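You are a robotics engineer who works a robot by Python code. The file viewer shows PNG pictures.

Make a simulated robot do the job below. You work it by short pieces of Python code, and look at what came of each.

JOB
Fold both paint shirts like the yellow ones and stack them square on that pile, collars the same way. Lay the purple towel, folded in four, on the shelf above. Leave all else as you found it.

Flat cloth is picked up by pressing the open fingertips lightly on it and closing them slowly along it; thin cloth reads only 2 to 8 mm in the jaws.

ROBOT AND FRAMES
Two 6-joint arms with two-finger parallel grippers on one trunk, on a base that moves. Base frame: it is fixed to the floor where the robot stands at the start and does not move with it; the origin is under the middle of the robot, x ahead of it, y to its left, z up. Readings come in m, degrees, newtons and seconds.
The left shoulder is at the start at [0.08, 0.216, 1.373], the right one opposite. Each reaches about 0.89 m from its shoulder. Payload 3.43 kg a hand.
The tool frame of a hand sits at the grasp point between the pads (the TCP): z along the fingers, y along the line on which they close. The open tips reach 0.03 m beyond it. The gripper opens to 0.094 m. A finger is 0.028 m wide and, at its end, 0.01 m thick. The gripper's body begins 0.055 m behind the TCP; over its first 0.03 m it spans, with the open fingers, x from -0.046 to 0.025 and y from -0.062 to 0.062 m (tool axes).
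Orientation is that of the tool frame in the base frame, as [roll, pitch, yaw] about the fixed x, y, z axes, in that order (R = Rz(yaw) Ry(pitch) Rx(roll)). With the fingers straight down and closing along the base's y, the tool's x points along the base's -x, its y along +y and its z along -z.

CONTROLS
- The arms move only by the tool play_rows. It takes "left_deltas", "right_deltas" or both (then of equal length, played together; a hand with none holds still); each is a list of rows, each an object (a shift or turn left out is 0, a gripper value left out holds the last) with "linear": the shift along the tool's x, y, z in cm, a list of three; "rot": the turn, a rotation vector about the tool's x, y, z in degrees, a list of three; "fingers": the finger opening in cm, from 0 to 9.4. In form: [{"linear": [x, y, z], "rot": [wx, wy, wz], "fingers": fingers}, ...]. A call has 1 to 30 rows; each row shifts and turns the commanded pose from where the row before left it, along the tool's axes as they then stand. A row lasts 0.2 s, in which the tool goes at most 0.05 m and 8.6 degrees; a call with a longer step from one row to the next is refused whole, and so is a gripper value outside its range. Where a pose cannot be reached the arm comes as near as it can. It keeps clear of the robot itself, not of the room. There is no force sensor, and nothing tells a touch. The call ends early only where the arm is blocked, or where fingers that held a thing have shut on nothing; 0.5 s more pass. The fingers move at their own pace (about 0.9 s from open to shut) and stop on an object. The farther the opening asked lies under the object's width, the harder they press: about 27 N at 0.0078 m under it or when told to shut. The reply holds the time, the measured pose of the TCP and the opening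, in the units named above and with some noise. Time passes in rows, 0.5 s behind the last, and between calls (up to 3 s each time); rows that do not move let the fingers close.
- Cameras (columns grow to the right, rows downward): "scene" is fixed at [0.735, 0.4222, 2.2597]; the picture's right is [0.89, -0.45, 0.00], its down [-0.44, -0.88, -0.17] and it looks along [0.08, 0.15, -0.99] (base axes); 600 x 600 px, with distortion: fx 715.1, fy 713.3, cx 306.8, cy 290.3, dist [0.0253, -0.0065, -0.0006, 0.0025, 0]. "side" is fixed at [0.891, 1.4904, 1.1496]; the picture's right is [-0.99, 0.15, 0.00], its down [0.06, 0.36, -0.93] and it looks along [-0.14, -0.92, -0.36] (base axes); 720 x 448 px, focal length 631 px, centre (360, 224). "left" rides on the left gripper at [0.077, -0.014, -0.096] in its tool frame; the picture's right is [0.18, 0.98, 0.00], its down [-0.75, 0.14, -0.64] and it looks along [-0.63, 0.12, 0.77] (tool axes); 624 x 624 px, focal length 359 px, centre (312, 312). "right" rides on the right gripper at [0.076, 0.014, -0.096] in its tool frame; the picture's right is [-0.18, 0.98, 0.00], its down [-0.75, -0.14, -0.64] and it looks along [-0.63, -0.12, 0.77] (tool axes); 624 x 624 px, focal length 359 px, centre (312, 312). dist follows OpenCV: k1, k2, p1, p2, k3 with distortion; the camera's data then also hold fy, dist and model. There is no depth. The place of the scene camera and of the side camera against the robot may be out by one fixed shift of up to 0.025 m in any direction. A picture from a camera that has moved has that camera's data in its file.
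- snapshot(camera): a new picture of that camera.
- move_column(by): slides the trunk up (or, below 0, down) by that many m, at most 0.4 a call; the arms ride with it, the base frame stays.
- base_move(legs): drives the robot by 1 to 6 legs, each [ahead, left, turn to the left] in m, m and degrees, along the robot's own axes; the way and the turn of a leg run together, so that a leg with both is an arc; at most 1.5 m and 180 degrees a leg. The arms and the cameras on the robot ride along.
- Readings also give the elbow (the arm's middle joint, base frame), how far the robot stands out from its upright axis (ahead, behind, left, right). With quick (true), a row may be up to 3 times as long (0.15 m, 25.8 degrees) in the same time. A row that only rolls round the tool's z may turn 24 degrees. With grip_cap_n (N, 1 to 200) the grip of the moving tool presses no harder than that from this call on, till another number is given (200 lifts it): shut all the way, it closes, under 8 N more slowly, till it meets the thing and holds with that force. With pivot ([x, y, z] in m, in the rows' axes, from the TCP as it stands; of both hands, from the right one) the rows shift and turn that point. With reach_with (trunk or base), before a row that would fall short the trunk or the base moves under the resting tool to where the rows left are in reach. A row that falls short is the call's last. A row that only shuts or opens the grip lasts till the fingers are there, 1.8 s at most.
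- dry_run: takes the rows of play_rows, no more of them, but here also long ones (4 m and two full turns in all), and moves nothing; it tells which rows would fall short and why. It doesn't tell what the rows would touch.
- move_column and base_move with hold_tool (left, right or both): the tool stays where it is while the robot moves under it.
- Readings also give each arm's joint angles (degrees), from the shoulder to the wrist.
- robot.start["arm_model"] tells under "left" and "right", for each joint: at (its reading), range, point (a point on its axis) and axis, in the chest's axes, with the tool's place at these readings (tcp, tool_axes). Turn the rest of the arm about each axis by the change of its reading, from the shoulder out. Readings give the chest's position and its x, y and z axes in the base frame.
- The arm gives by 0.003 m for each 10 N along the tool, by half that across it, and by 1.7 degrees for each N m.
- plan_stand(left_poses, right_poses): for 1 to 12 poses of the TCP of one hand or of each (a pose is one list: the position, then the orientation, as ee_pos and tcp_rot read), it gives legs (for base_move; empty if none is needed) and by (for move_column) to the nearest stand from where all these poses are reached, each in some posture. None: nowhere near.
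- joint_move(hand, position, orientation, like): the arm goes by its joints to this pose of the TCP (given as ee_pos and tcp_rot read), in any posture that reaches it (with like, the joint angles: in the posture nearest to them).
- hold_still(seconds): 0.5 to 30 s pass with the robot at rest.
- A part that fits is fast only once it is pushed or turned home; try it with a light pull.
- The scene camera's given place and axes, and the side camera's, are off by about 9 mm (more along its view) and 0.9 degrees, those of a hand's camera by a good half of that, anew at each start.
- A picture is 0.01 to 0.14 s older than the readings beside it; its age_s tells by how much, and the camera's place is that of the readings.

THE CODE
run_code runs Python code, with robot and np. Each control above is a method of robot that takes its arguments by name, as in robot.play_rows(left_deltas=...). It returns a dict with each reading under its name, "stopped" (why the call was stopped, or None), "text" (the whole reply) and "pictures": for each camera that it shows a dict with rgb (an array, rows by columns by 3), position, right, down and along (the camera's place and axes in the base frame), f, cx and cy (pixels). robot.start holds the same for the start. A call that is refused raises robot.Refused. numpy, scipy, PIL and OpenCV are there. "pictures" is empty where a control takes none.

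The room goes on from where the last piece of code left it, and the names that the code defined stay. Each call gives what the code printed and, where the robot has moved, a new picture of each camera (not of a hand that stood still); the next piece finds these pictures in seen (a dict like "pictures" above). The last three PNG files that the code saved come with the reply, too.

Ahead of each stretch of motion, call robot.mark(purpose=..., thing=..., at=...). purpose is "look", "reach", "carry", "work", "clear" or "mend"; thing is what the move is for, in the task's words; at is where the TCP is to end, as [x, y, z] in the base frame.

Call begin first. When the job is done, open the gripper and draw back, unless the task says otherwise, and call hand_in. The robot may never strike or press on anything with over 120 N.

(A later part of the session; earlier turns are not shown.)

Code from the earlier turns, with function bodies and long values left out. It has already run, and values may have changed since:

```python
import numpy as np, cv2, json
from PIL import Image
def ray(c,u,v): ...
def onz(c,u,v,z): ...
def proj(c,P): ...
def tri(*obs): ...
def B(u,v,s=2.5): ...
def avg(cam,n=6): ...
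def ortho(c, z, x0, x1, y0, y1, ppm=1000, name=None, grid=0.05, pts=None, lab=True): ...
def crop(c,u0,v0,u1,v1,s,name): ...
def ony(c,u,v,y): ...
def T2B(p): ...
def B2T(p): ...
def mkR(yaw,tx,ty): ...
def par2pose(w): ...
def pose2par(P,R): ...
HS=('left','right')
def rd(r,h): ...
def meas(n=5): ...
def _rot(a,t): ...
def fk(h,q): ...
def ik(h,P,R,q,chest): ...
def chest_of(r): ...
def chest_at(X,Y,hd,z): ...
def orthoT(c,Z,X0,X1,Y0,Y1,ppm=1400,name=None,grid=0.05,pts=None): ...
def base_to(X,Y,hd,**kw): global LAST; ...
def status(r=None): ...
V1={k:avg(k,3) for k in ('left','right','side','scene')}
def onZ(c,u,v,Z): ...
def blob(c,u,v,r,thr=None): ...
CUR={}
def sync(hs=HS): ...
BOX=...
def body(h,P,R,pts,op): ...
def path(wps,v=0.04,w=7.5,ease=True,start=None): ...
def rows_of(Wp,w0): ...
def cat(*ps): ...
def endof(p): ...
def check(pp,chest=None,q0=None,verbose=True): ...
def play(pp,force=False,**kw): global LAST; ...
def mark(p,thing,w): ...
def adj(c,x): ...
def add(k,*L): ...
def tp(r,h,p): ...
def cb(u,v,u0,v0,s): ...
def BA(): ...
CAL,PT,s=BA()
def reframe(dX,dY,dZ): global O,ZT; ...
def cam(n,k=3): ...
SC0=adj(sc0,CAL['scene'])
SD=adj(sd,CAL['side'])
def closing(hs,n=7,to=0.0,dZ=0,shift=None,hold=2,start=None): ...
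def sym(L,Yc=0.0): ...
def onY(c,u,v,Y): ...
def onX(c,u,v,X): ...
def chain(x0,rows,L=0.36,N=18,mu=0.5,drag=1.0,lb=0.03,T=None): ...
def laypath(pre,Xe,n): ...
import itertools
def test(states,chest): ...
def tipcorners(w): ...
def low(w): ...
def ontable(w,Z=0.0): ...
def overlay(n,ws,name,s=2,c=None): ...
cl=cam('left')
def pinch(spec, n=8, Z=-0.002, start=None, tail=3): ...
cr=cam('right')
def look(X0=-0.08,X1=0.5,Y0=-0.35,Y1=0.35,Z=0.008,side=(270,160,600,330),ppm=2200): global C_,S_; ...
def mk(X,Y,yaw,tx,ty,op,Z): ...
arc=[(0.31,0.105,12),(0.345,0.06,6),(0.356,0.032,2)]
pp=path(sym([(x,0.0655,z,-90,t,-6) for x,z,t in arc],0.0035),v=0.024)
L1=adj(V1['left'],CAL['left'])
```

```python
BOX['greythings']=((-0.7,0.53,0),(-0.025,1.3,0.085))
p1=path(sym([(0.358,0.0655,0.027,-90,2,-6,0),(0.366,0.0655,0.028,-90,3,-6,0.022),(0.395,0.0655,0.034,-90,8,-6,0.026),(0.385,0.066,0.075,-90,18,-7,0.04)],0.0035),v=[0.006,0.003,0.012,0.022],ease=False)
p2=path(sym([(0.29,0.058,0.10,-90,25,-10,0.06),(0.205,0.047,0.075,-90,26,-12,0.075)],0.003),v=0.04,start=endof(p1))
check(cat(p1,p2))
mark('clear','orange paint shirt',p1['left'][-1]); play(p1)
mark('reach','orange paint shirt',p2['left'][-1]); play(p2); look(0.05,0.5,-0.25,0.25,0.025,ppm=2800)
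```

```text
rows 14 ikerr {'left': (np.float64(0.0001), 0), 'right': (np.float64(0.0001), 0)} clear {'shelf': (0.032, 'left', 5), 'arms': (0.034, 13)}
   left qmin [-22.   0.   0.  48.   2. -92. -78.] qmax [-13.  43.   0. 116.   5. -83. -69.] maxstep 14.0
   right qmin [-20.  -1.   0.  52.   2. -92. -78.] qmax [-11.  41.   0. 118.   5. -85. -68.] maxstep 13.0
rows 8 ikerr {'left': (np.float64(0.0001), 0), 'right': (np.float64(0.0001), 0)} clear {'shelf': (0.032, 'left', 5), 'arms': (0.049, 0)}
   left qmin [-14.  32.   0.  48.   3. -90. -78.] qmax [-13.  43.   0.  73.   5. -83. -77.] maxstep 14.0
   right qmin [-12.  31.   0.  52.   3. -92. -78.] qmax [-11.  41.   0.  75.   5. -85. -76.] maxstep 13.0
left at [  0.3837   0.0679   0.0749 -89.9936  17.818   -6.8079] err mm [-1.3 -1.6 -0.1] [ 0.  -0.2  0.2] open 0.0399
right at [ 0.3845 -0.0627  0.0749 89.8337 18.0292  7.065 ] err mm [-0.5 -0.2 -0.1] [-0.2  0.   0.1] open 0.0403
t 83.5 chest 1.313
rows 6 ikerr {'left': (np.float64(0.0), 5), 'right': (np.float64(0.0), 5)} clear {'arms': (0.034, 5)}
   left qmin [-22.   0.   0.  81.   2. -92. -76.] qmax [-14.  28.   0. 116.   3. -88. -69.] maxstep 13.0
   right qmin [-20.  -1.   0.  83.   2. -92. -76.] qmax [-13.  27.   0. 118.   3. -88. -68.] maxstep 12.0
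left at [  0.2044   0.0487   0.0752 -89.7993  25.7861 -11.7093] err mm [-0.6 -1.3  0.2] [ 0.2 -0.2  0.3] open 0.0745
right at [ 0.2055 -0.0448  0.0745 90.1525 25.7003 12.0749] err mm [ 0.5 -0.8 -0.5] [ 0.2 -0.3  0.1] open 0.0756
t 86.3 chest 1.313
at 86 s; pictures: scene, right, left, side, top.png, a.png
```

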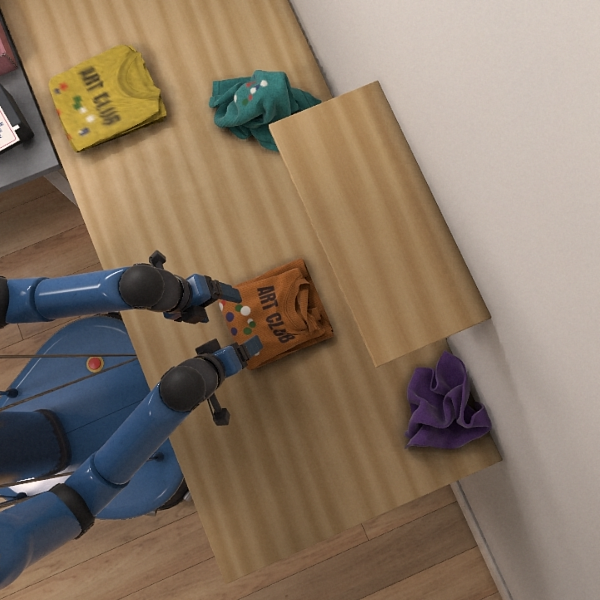

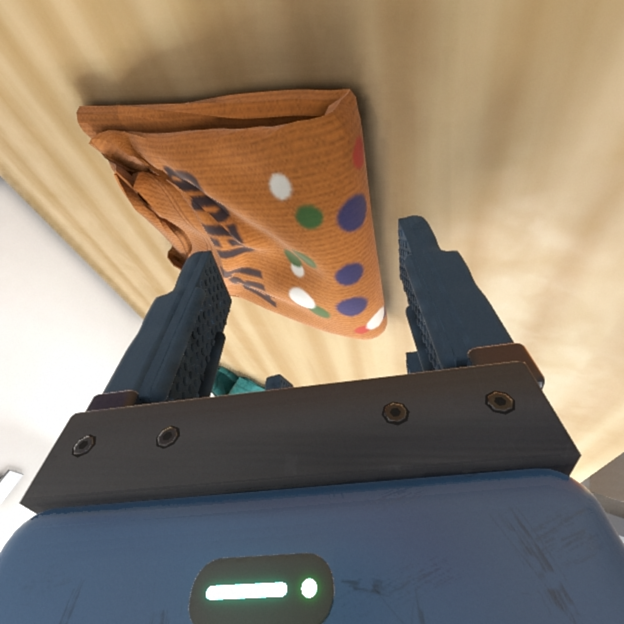

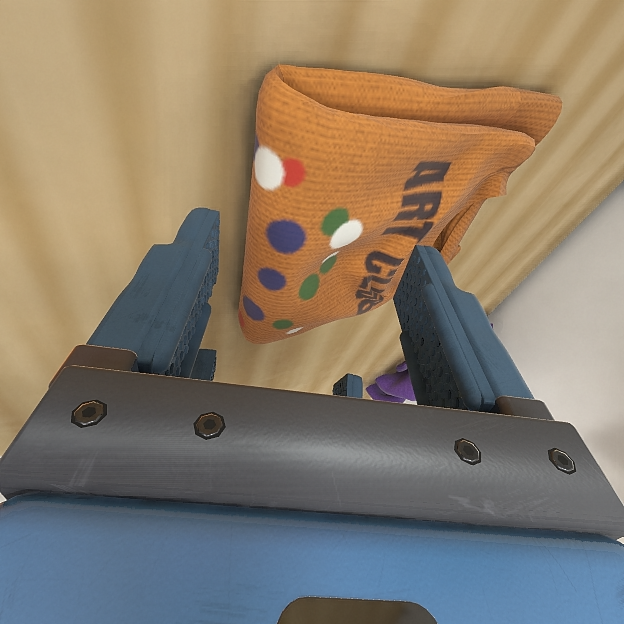

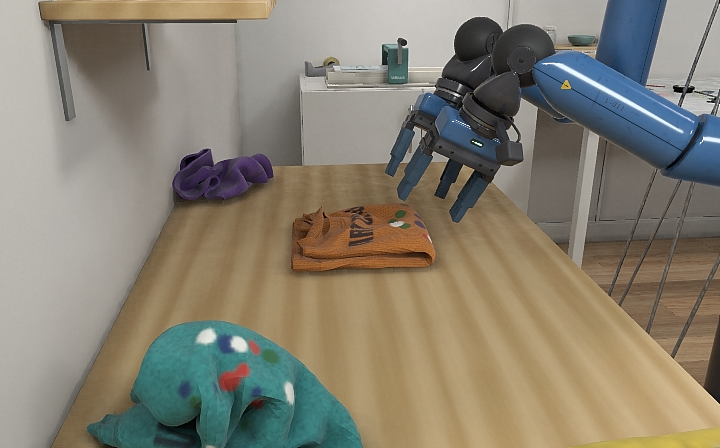

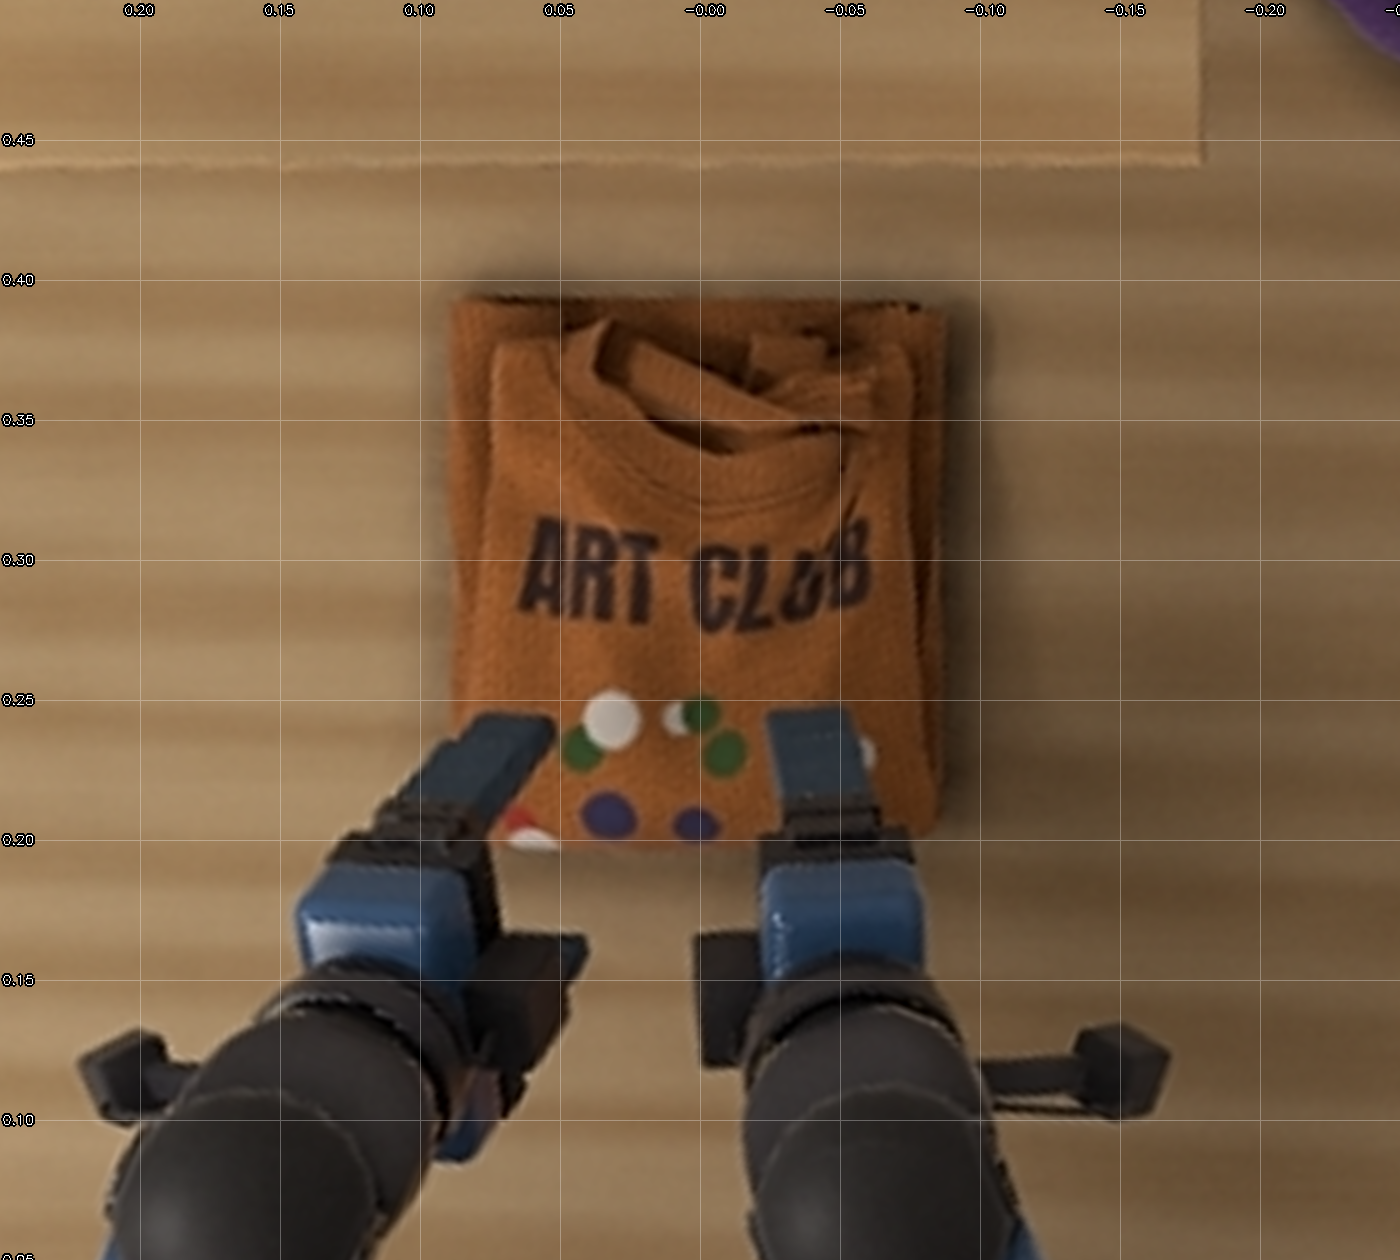

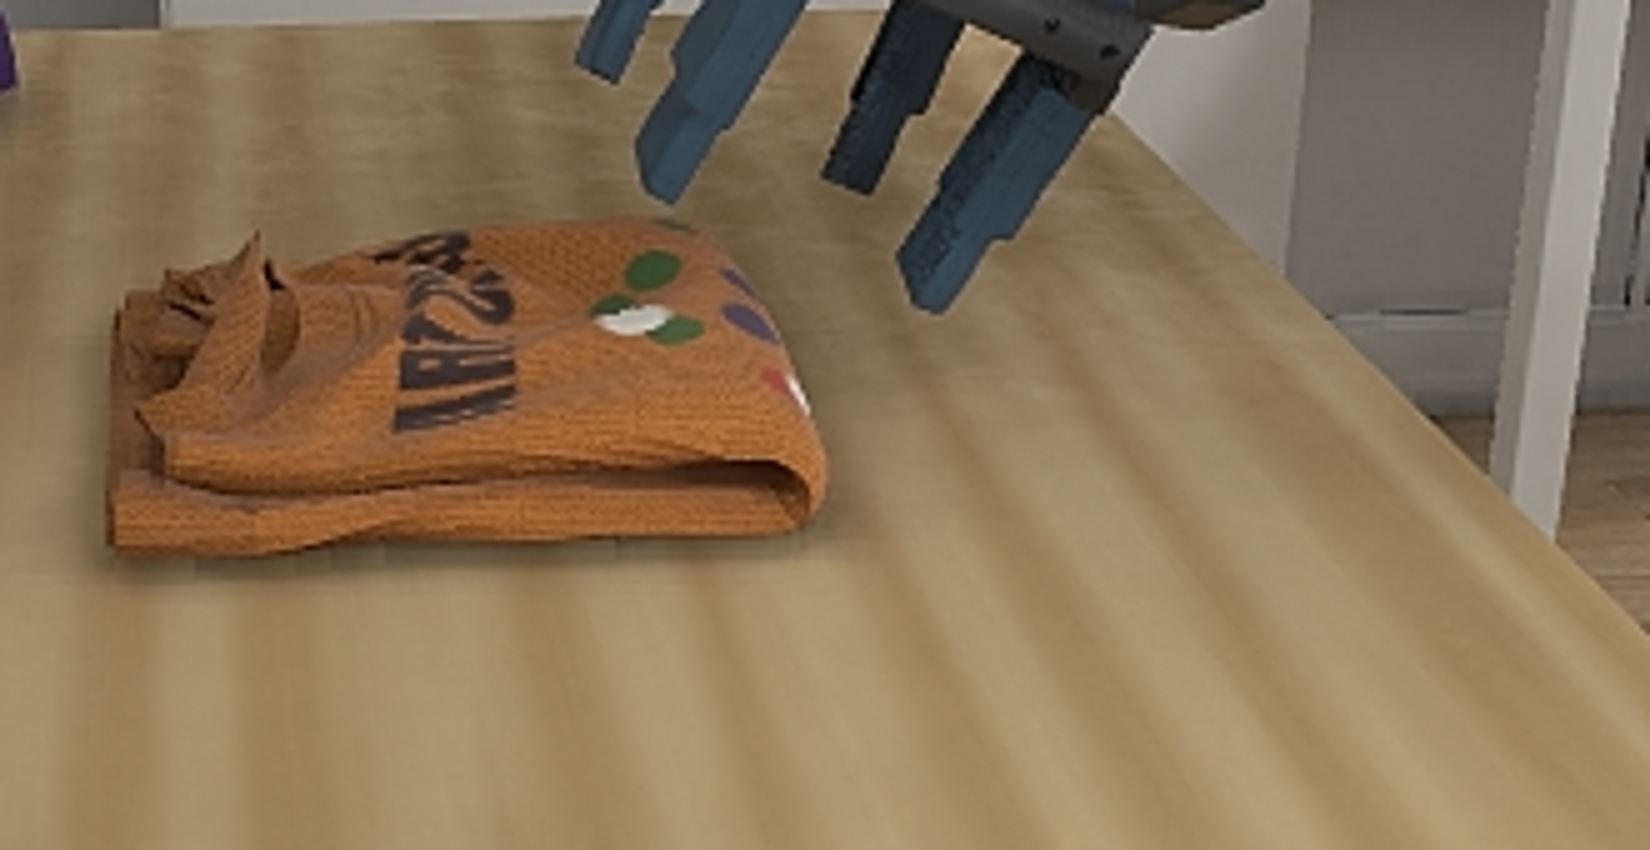

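```python
def colclear(states,chest):
    q={'left':[0,10,0,100,0,-90,0],'right':[0,10,0,100,0,-90,0]}; c=B2T(chest[0])[:2]; m=9; lowg=9; Q=[]
    for s in states:
        for h in s:
            P,R=par2pose(s[h]); q[h],e,pts=ik(h,P,R,q[h],chest); L=body(h,P,R,pts,0.02); Q.append(q[h].copy())
            m=min(m,(np.linalg.norm(L[6:,:2]-c,axis=1)-L[6:,3]).min())
            g=L[(L[:,0]-L[:,3]<-0.10)&(L[:,1]+L[:,3]>0.53)]
            if len(g): lowg=min(lowg,(g[:,2]-g[:,3]).min())
    Q=np.array(Q); return round(m,3),round(lowg,3),Q[:,3].min().round(),Q[:,3].max().round(),Q[:,5].min().round()
def S2(w,Yc): s=sym([w],Yc); return {h:s[h][0] for h in HS}
sts=[S2((0.22,0.047,0.012,-90,6,-12,0.075),0),S2((-0.03,0.047,0.012,-90,8,-12,0.075),0),S2((-0.02,0.047,-0.01,-90,50,-12,0.075),0),S2((0.13,0.047,0.2,-90,48,-12,0),0.03),S2((0.22,0.047,0.26,-90,45,-12,0),0.3),
     S2((0.24,0.047,0.25,-90,45,-12,0),0.583),S2((0.16,0.047,0.16,-90,45,-12,0),0.583),S2((0.085,0.047,0.055,-90,45,-12,0),0.583),S2((0.04,0.047,0.10,-90,40,-12,0.04),0.583)]
for bx,by,hd in itertools.product((-0.37,-0.41),(0.06,0.10,0.14),(0,10,20)):
    ch=chest_at(bx,by,hd,1.313); e,c,q=test(sts,ch); print(bx,by,hd,e,c,colclear(sts,ch))
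```

```text
-0.37 0.06 0 0.0681 -0.006 (np.float64(0.119), np.float64(0.155), np.float64(5.0), np.float64(137.0), np.float64(-101.0))
-0.37 0.06 10 0.0432 -0.006 (np.float64(0.113), np.float64(0.155), np.float64(17.0), np.float64(143.0), np.float64(-98.0))
-0.37 0.06 20 0.9851 -0.006 (np.float64(0.102), np.float64(0.161), np.float64(2.0), np.float64(147.0), np.float64(-114.0))
-0.37 0.1 0 0.0348 -0.006 (np.float64(0.108), np.float64(0.149), np.float64(8.0), np.float64(139.0), np.float64(-101.0))
-0.37 0.1 10 0.8076 -0.006 (np.float64(0.097), np.float64(0.147), np.float64(11.0), np.float64(145.0), np.float64(-113.0))
-0.37 0.1 20 0.021 -0.006 (np.float64(0.019), np.float64(0.152), np.float64(28.0), np.float64(147.0), np.float64(-101.0))
-0.37 0.14 0 0.8029 -0.006 (np.float64(0.098), np.float64(0.139), np.float64(2.0), np.float64(140.0), np.float64(-115.0))
-0.37 0.14 10 0.0001 -0.006 (np.float64(0.068), np.float64(0.141), np.float64(44.0), np.float64(145.0), np.float64(-100.0))
-0.37 0.14 20 1.1596 -0.067 (np.float64(0.025), np.float64(0.169), np.float64(2.0), np.float64(147.0), np.float64(-115.0))
-0.41 0.06 0 0.0868 -0.006 (np.float64(0.142), np.float64(0.16), np.float64(2.0), np.float64(131.0), np.float64(-98.0))
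-0.41 0.06 10 0.0564 -0.006 (np.float64(0.132), np.float64(0.162), np.float64(7.0), np.float64(137.0), np.float64(-98.0))
-0.41 0.06 20 1.1707 -0.082 (np.float64(0.079), np.float64(0.2), np.float64(2.0), np.float64(143.0), np.float64(-115.0))
-0.41 0.1 0 0.0561 -0.006 (np.float64(0.131), np.float64(0.149), np.float64(5.0), np.float64(133.0), np.float64(-100.0))
-0.41 0.1 10 0.8061 -0.006 (np.float64(0.118), np.float64(0.153), np.float64(2.0), np.float64(139.0), np.float64(-115.0))
-0.41 0.1 20 1.168 -0.054 (np.float64(0.071), np.float64(0.169), np.float64(2.0), np.float64(144.0), np.float64(-115.0))
-0.41 0.14 0 0.8106 -0.006 (np.float64(0.119), np.float64(0.142), np.float64(2.0), np.float64(133.0), np.float64(-113.0))
-0.41 0.14 10 0.0067 -0.006 (np.float64(0.105), np.float64(0.145), np.float64(27.0), np.float64(139.0), np.float64(-101.0))
-0.41 0.14 20 0.9672 -0.06 (np.float64(-0.013), np.float64(0.148), np.float64(2.0), np.float64(144.0), np.float64(-115.0))
at 86 s; pictures: none, as the robot has not moved
```

```python
mark('reach','orange paint shirt',(0.225,0.05,0.012,-90,6,-12))
base_to(-0.40,0.0,0,hold_tool='both'); status(); sync()
def farfix(Xf,Zf,tx,op,Y,ty=-12):
    # left-hand waypoint whose far fingertip's inner edge is at Xf, its lowest corner at Zf
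    w=np.array([0,Y,0,-90,tx,ty,op],float); c=tipcorners(w); f=c[:4] if c[:4,0].mean()>c[4:,0].mean() else c[4:]
    w[0]=Xf-f[[0,2],0].mean(); w[2]=Zf-f[:,2].min(); return w
a=farfix(0.25,0.045,12,0.075,0.047); b=farfix(0.25,0.011,4,0.075,0.047)
print(a,b,tipcorners(b)[:,2].min())
pp=path(sym([a,b],0.002),v=[0.02,0.012]); play(pp)
```

```text
left [  0.2034   0.0502   0.0752 -90.099   26.2041 -12.0678] open 0.0745 q [-15.9, 15.1, 0.0, 97.6, 4.4, -84.2, -73.9]
right [ 0.2047 -0.0436  0.0746 89.9291 25.7409 12.078 ] open 0.0756 q [-16.2, 15.5, 0.0, 97.0, 4.1, -84.4, -72.8]
t 89.0 base T [-0.3989  0.0018] 0.45 chest z 1.313 stopped None
[  0.2123   0.047    0.0397 -90.      12.     -12.       0.075 ] [  0.2116   0.047    0.011  -90.       4.     -12.       0.075 ] 0.0051139668409888595
rows 6 ikerr {'left': (np.float64(0.0001), 5), 'right': (np.float64(0.0001), 5)} clear {'arms': (0.034, 0)}
   left qmin [-15.  18.   0.  68.   6. -91. -76.] qmax [-13.  29.   0.  93.  11. -86. -74.] maxstep 8.0
   right qmin [-16.  18.   0.  69.   5. -91. -76.] qmax [-13.  29.   0.  93.  11. -86. -73.] maxstep 8.0
left at [  0.212    0.0491   0.0125 -89.9084   4.1576 -12.004 ] err mm [0.4 0.1 1.5] [ 0.1  0.2 -0. ] open 0.0748
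right at [ 0.2123 -0.0451  0.0134 89.8978  4.2583 12.0036] err mm [ 0.7 -0.1  2.4] [-0.1  0.3  0. ] open 0.0756
t 90.7 chest 1.3131
at 91 s; pictures: scene, right, left, side
```

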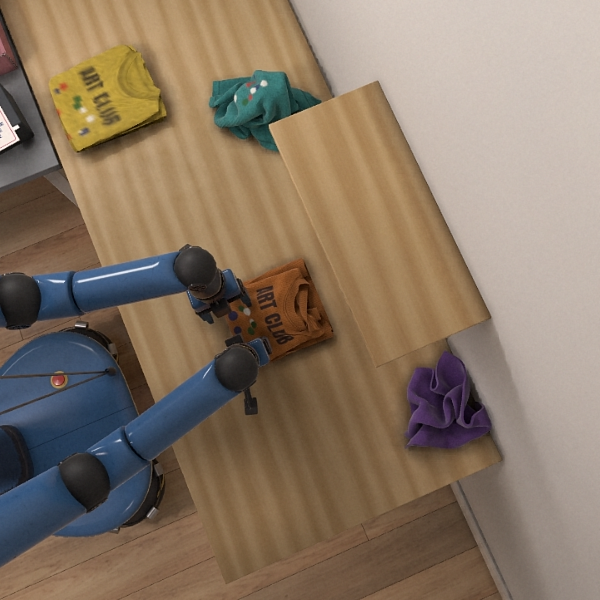

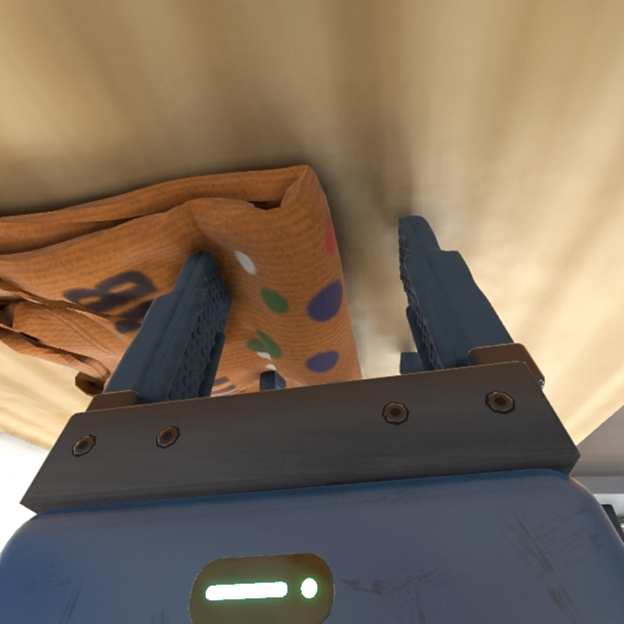

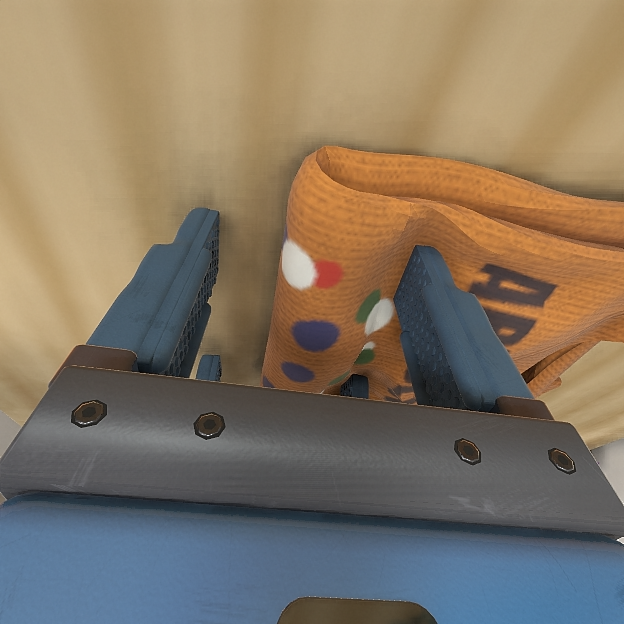

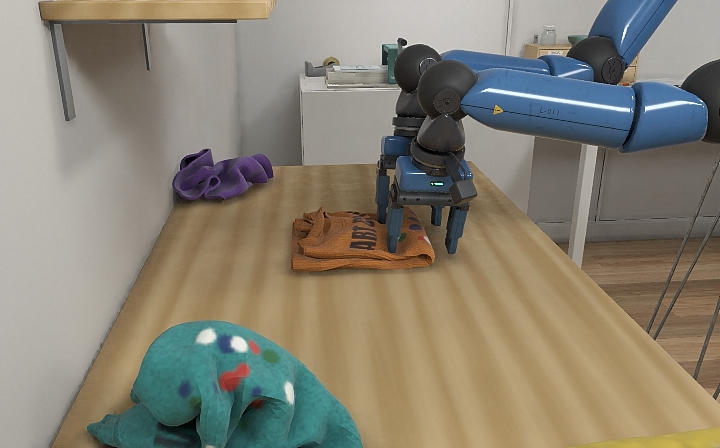

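```python
def shifted(d,hs=HS,start=None): st=start or CUR; return {h:[st[h]+np.r_[d,np.zeros(7-len(d))]] for h in hs}
mark('carry','orange paint shirt',(-0.03,0.05,0.012,-90,6,-12))
play(path(shifted((-0.03,0,0.0007)),v=0.015)); look(0.05,0.5,-0.25,0.25,0.025,ppm=2800)
```

```text
rows 4 ikerr {'left': (np.float64(0.0), 3), 'right': (np.float64(0.0), 3)} clear {'arms': (0.035, 0)}
   left qmin [-14.  24.   0.  69.  11. -94. -76.] qmax [-13.  28.   0.  77.  11. -91. -75.] maxstep 3.0
   right qmin [-14.  24.   0.  70.  11. -94. -76.] qmax [-13.  28.   0.  77.  11. -91. -74.] maxstep 3.0
left at [  0.1827   0.0496   0.0128 -89.8084   4.1785 -11.9967] err mm [1.1 0.6 1.1] [0.2 0.2 0. ] open 0.0748
right at [ 0.1835 -0.0454  0.0139 89.8912  4.3591 11.9033] err mm [ 1.9 -0.4  2.2] [-0.1  0.4 -0.1] open 0.0758
t 91.8 chest 1.313
at 93 s; pictures: scene, right, left, side, top.png, a.png
```

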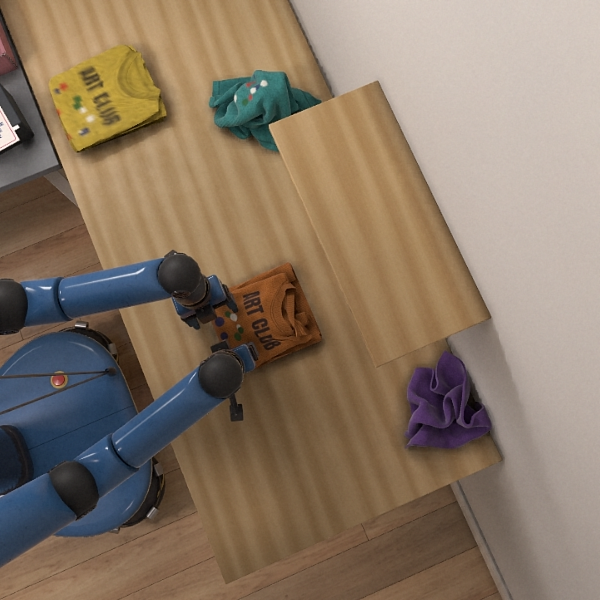

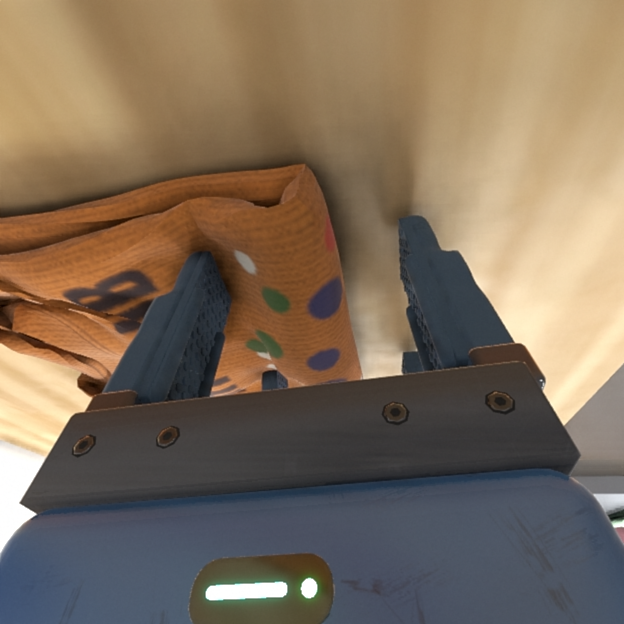

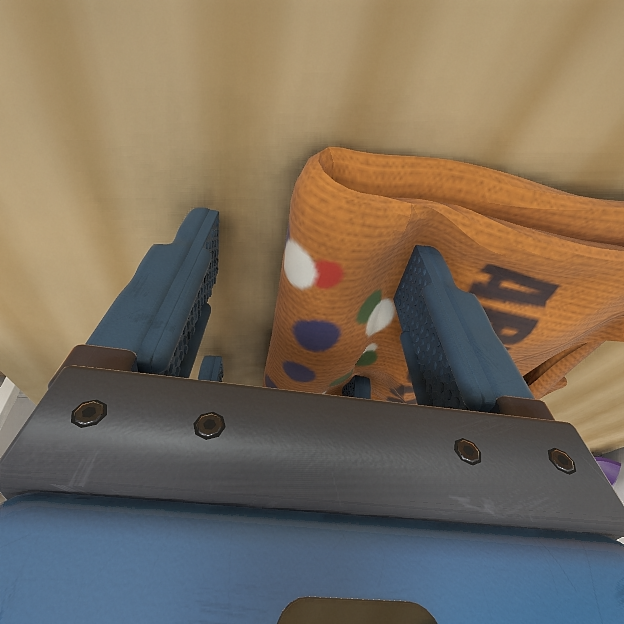

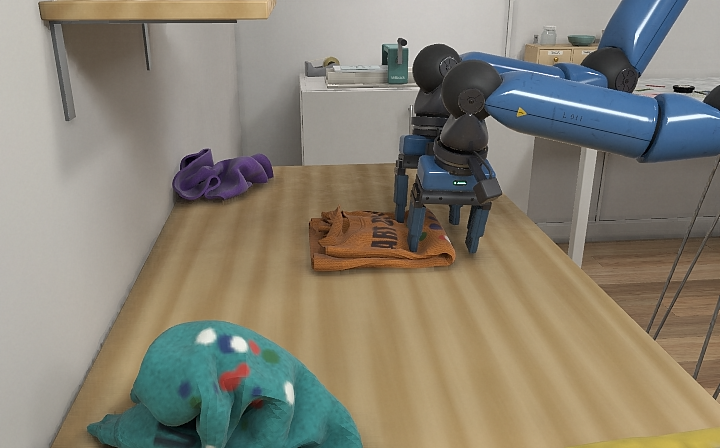

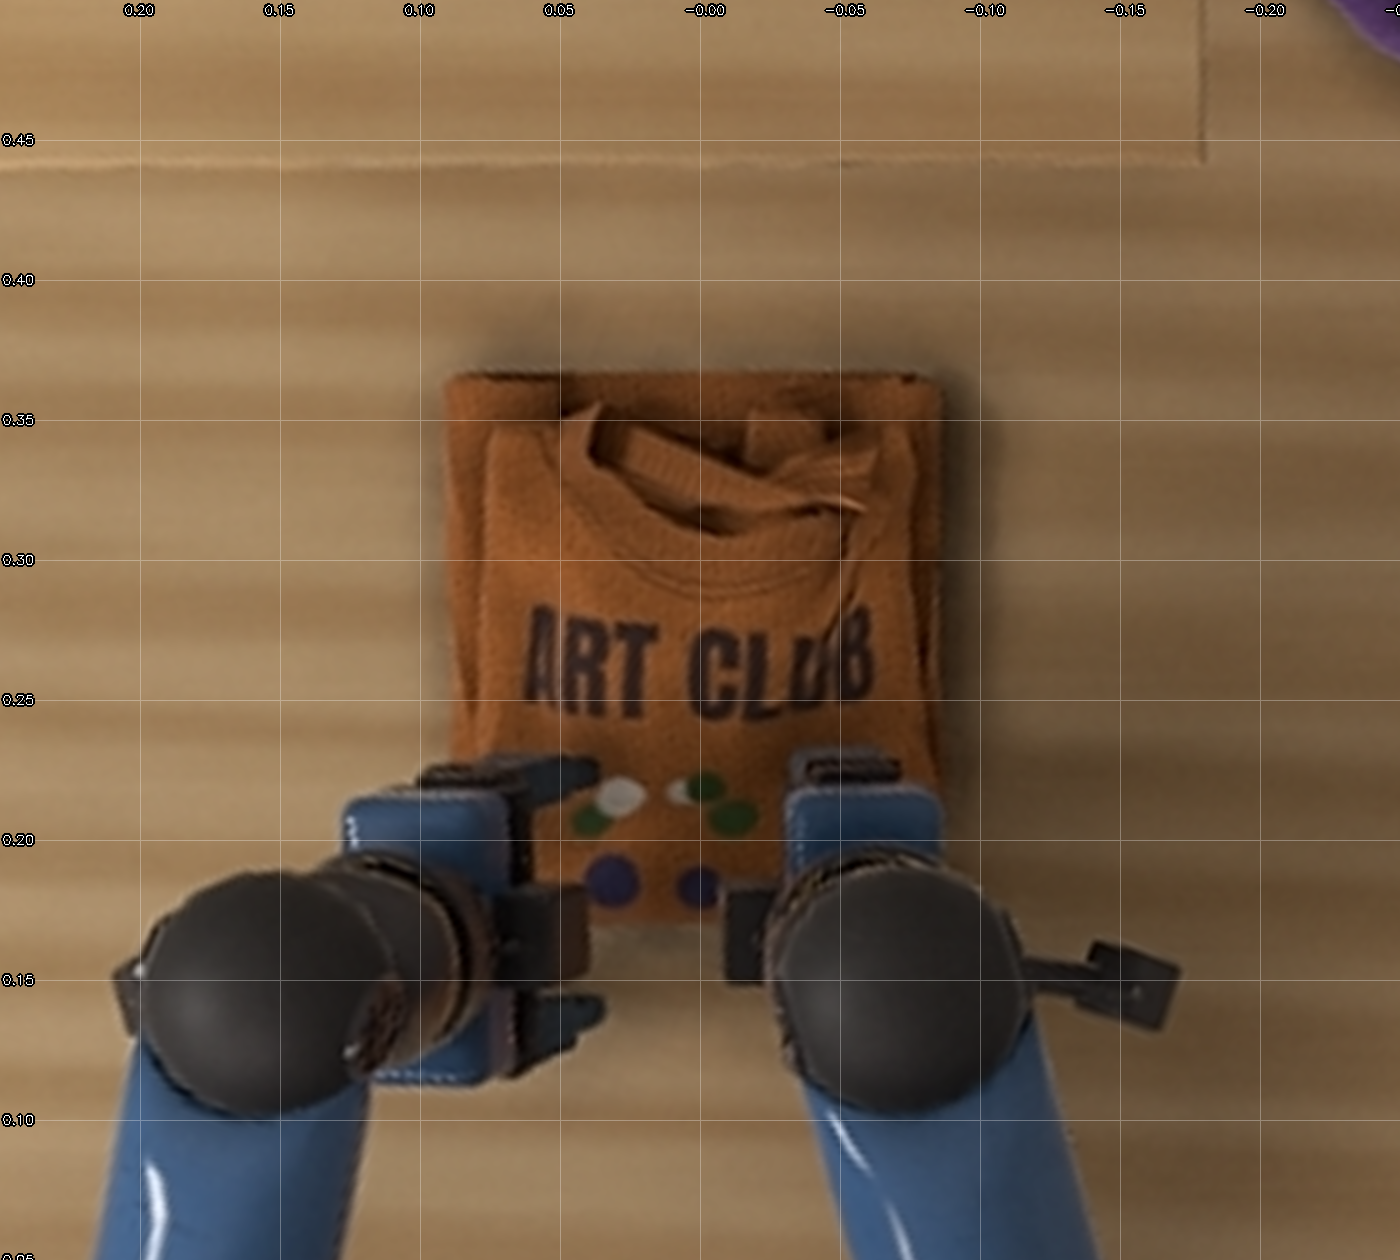

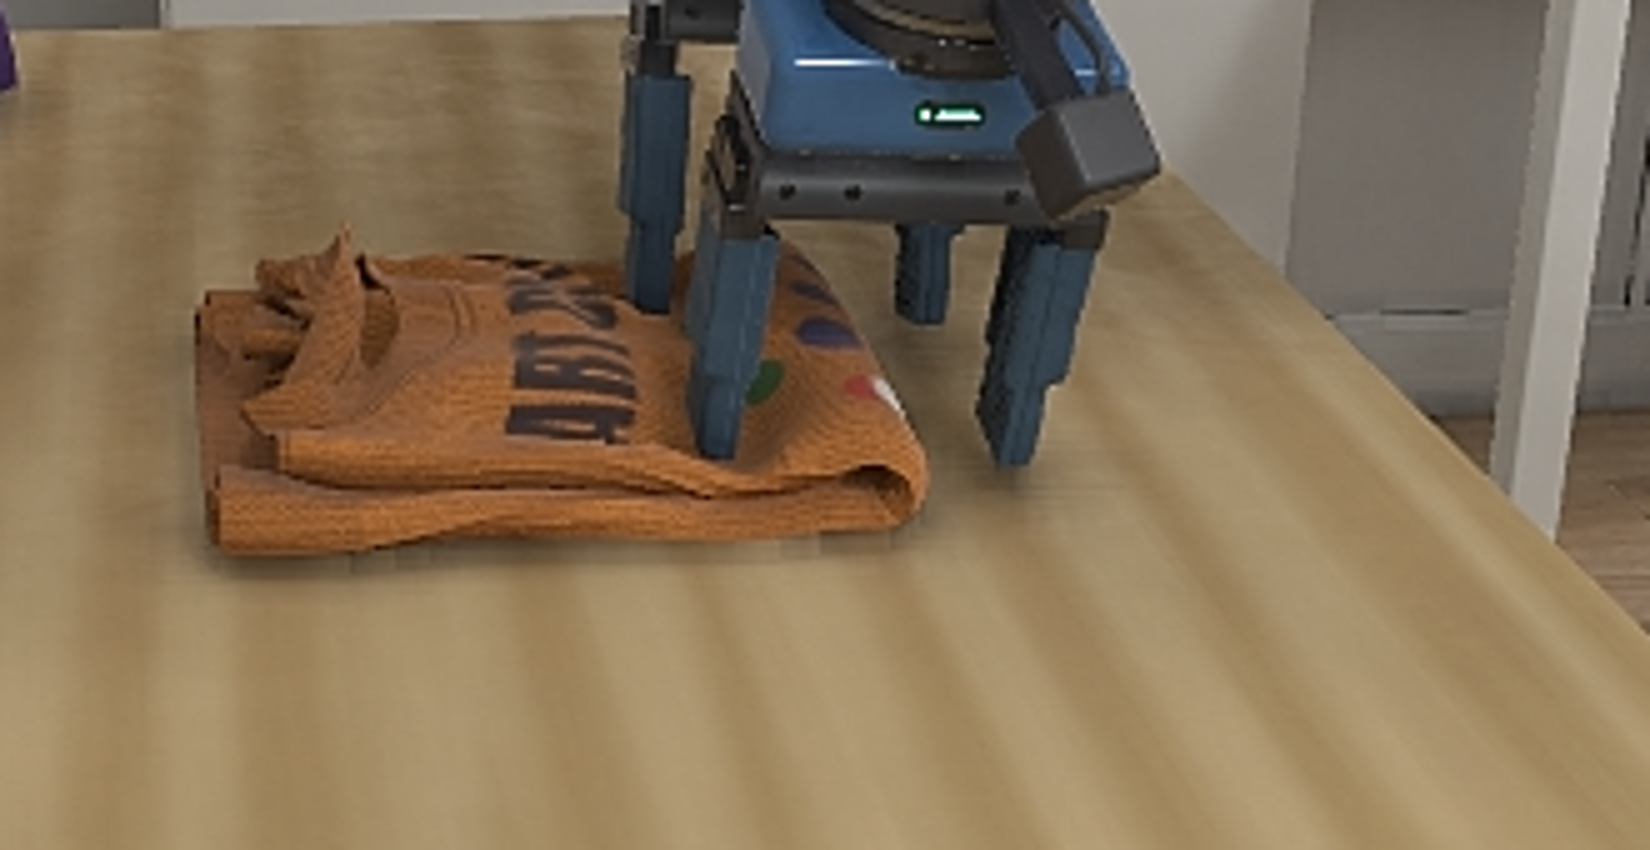

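```python
def stepinfo(): 
    global cl,cr
    cl=cam('left',2); cr=cam('right',2)
prev=cam('left',2)
play(path(shifted((-0.09,0,0.0005)),v=0.025)); stepinfo()
Image.fromarray(np.r_[prev['rgb'][100:400],cl['rgb'][100:400]]).resize((1248,1200)).save('b.png')
look(-0.05,0.4,-0.25,0.25,0.025,ppm=2800,side=None)
```

```text
rows 5 ikerr {'left': (np.float64(0.0002), 4), 'right': (np.float64(0.0002), 4)} clear {'arms': (0.035, 0)}
   left qmin [ -17.   10.    0.   80.   11. -100.  -75.] qmax [-14.  22.   0.  97.  11. -95. -71.] maxstep 5.0
   right qmin [ -17.   10.    0.   80.   10. -100.  -74.] qmax [-14.  22.   0.  98.  11. -95. -70.] maxstep 5.0
left at [  0.0921   0.0489   0.0126 -89.9084   4.1576 -12.004 ] err mm [ 0.6 -0.1  0.4] [ 0.1  0.2 -0. ] open 0.0748
right at [ 0.0932 -0.0449  0.0136 89.9016  4.2584 11.9038] err mm [1.6 0.1 1.4] [-0.1  0.3 -0.1] open 0.0758
t 94.8 chest 1.313
at 95 s; pictures: scene, right, left, side, b.png, top.png
```

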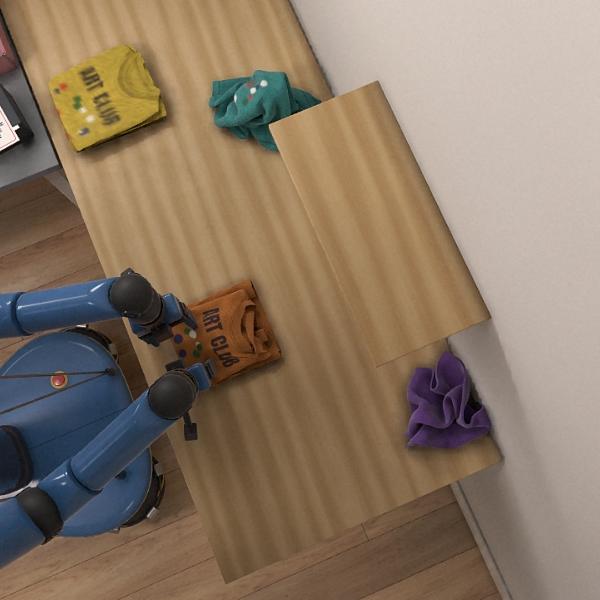

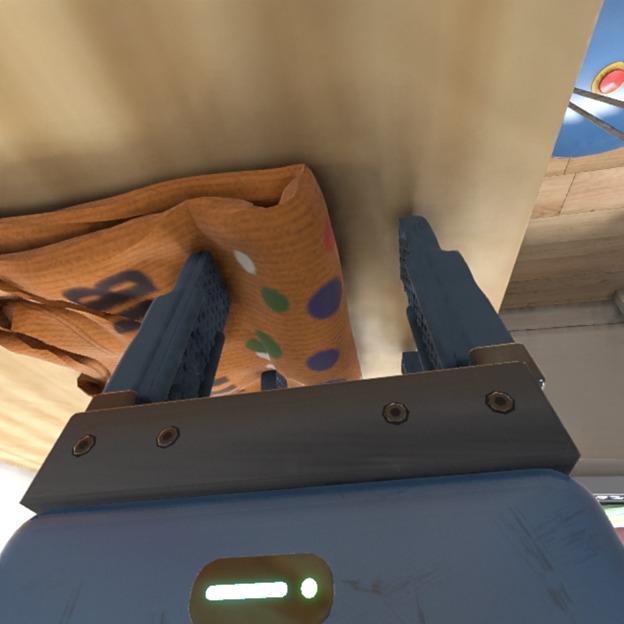

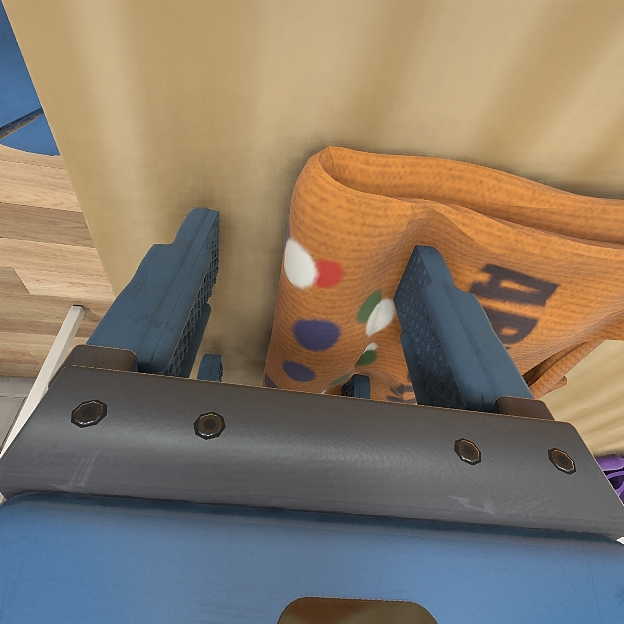

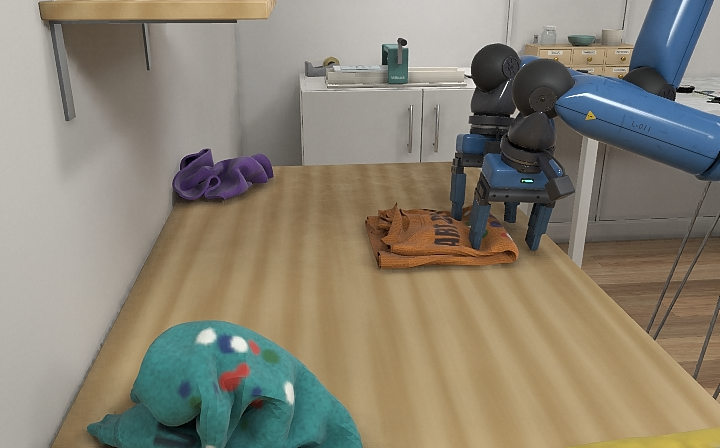

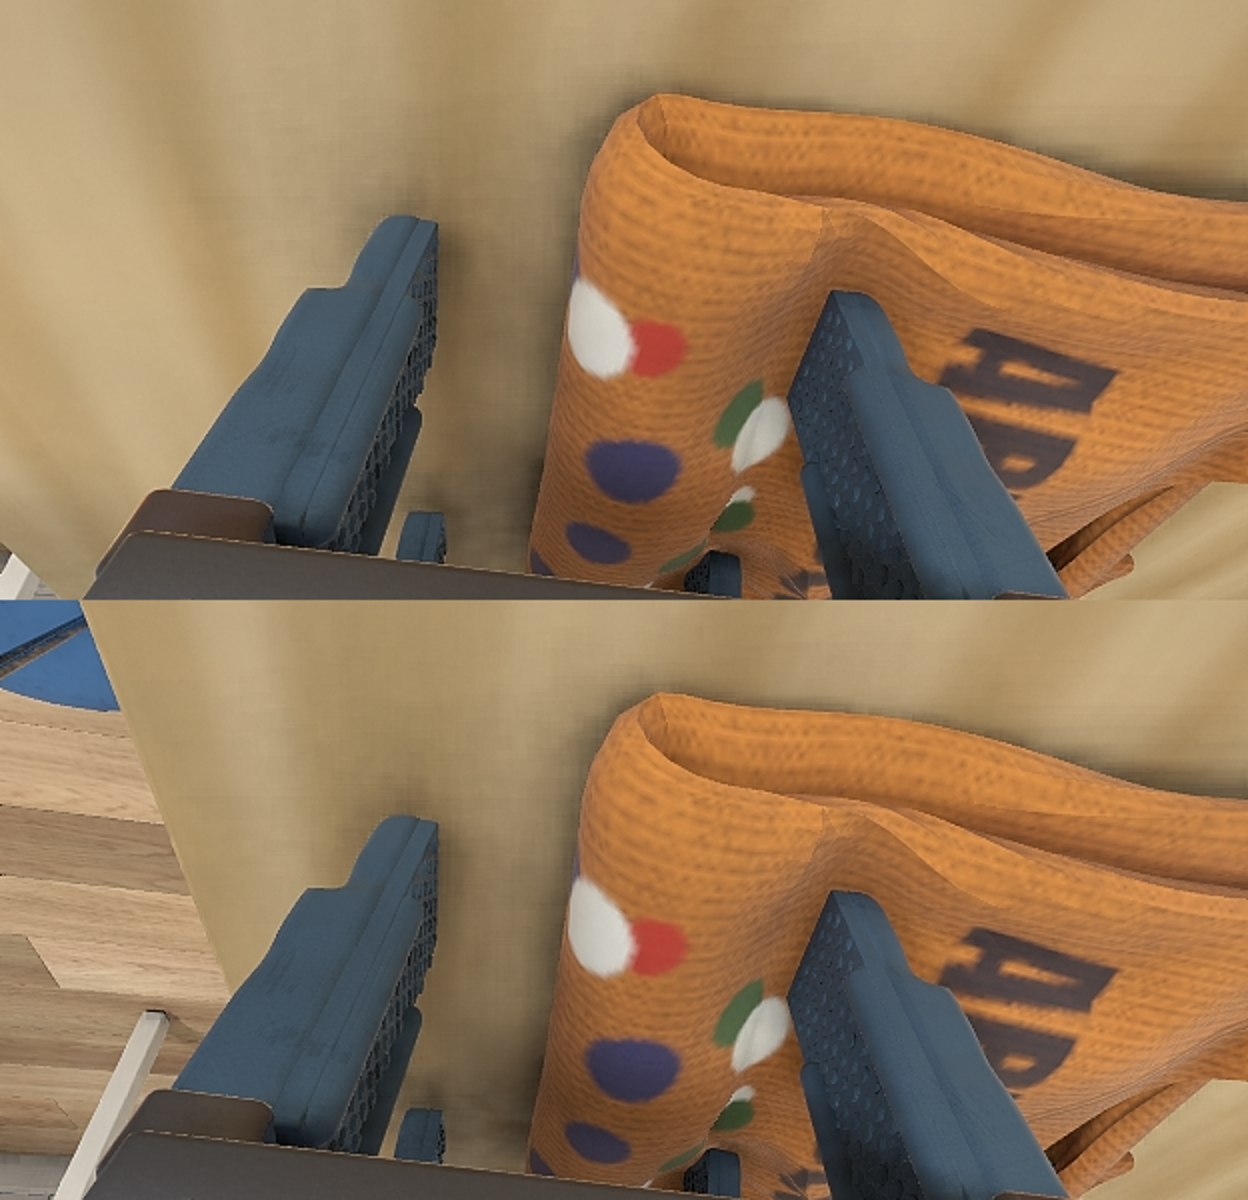

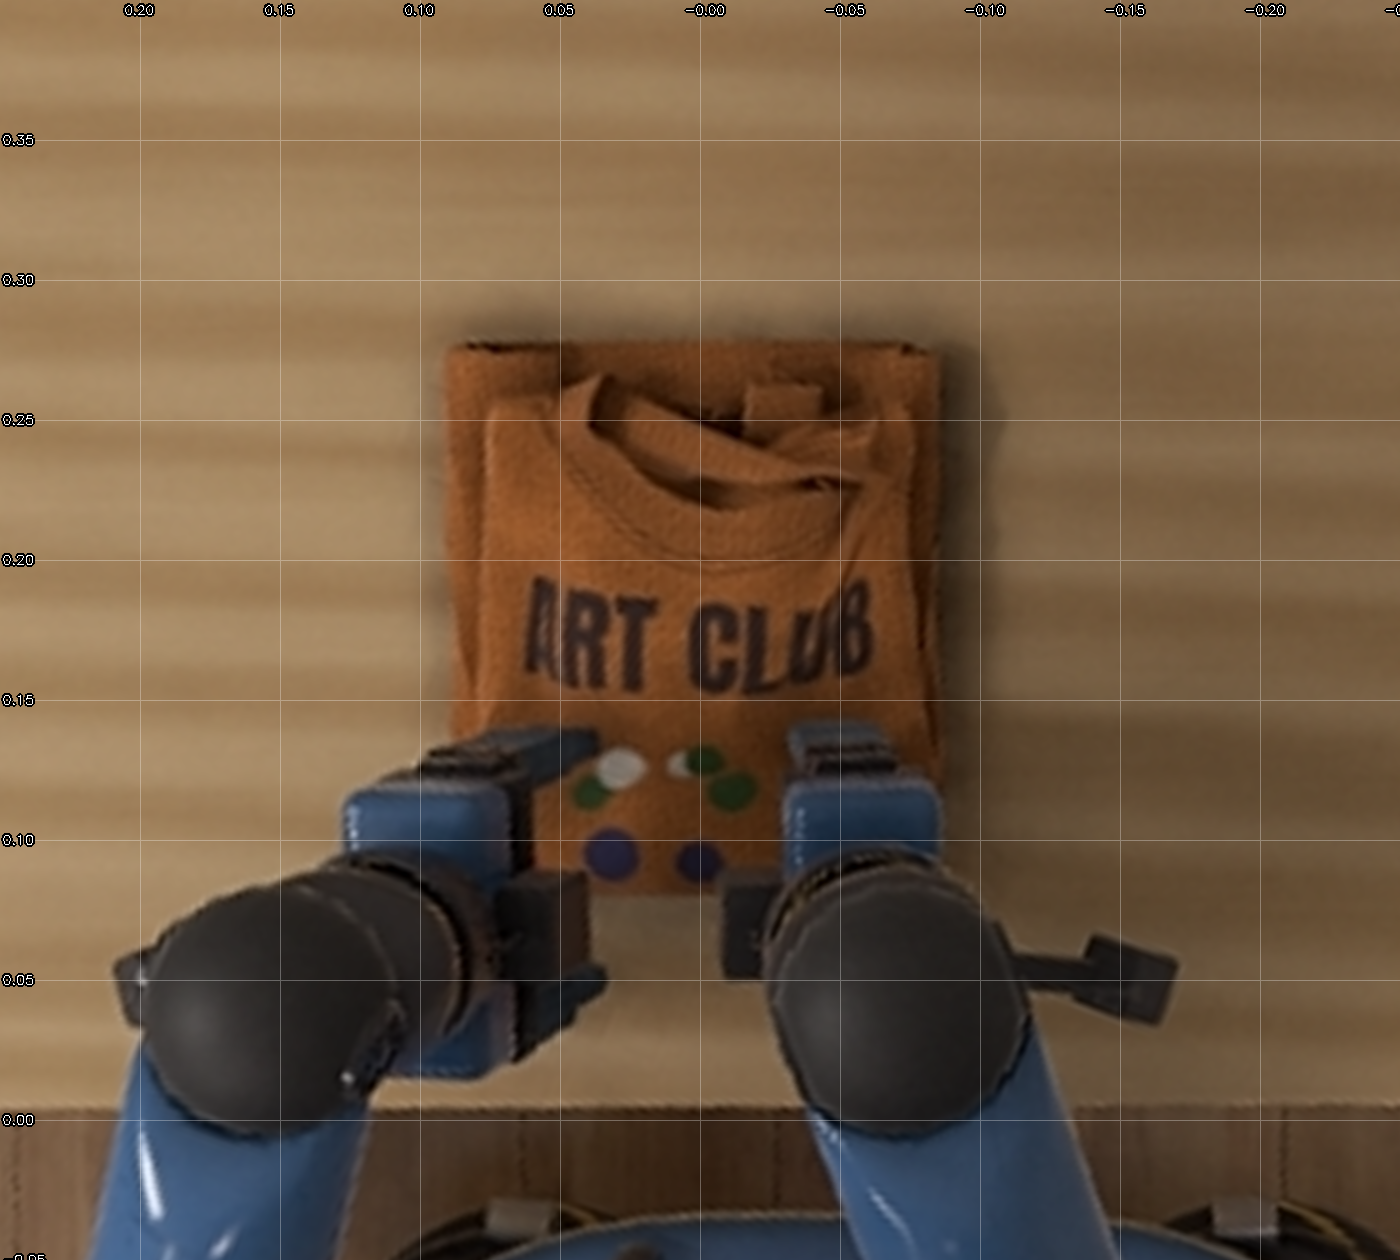

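```python
print('edge',onZ(cl,52,130,0),onZ(cl,95,260,0),onZ(cr,580,75,0),onZ(cr,520,255,0))
W=[farfix(0.004,0.0122,5,0.075,0.047)]
p1=path(sym(W,0.002),v=0.03)
p2=path(sym([farfix(0.002,0.014,20,0.075,0.047),farfix(0.001,0.017,36,0.075,0.047),farfix(0.001,0.019,50,0.075,0.047)],0.002),v=0.02,w=7,start=endof(p1))
play(cat(p1,p2))
```

```text
edge [0.0033 0.0796 0.    ] [0.0007 0.0216 0.    ] [ 0.0022 -0.0952  0.    ] [ 0.0008 -0.0221  0.    ]
rows 14 ikerr {'left': (np.float64(0.0001), 12), 'right': (np.float64(0.0001), 12)} clear {'arms': (0.03, 13)}
   left qmin [ -46.  -29.    0.  100.  -36. -101.  -70.] qmax [-17.   8.   0. 123.  10. -46. -27.] maxstep 10.0
   right qmin [ -48.  -29.    0.  100.  -37. -101.  -70.] qmax [-18.   8.   0. 123.  10. -47. -26.] maxstep 11.0
left at [ -0.0236   0.0491  -0.0079 -90.2234  49.9319 -12.0654] err mm [ 0.2  0.1 -0. ] [-0.2 -0.1 -0.1] open 0.0745
right at [-0.0236 -0.0452 -0.008  90.2012 50.1335 12.0595] err mm [ 0.2 -0.2 -0.2] [0.2 0.1 0.1] open 0.0756
t 98.0 chest 1.313
at 98 s; pictures: scene, right, left, side
```

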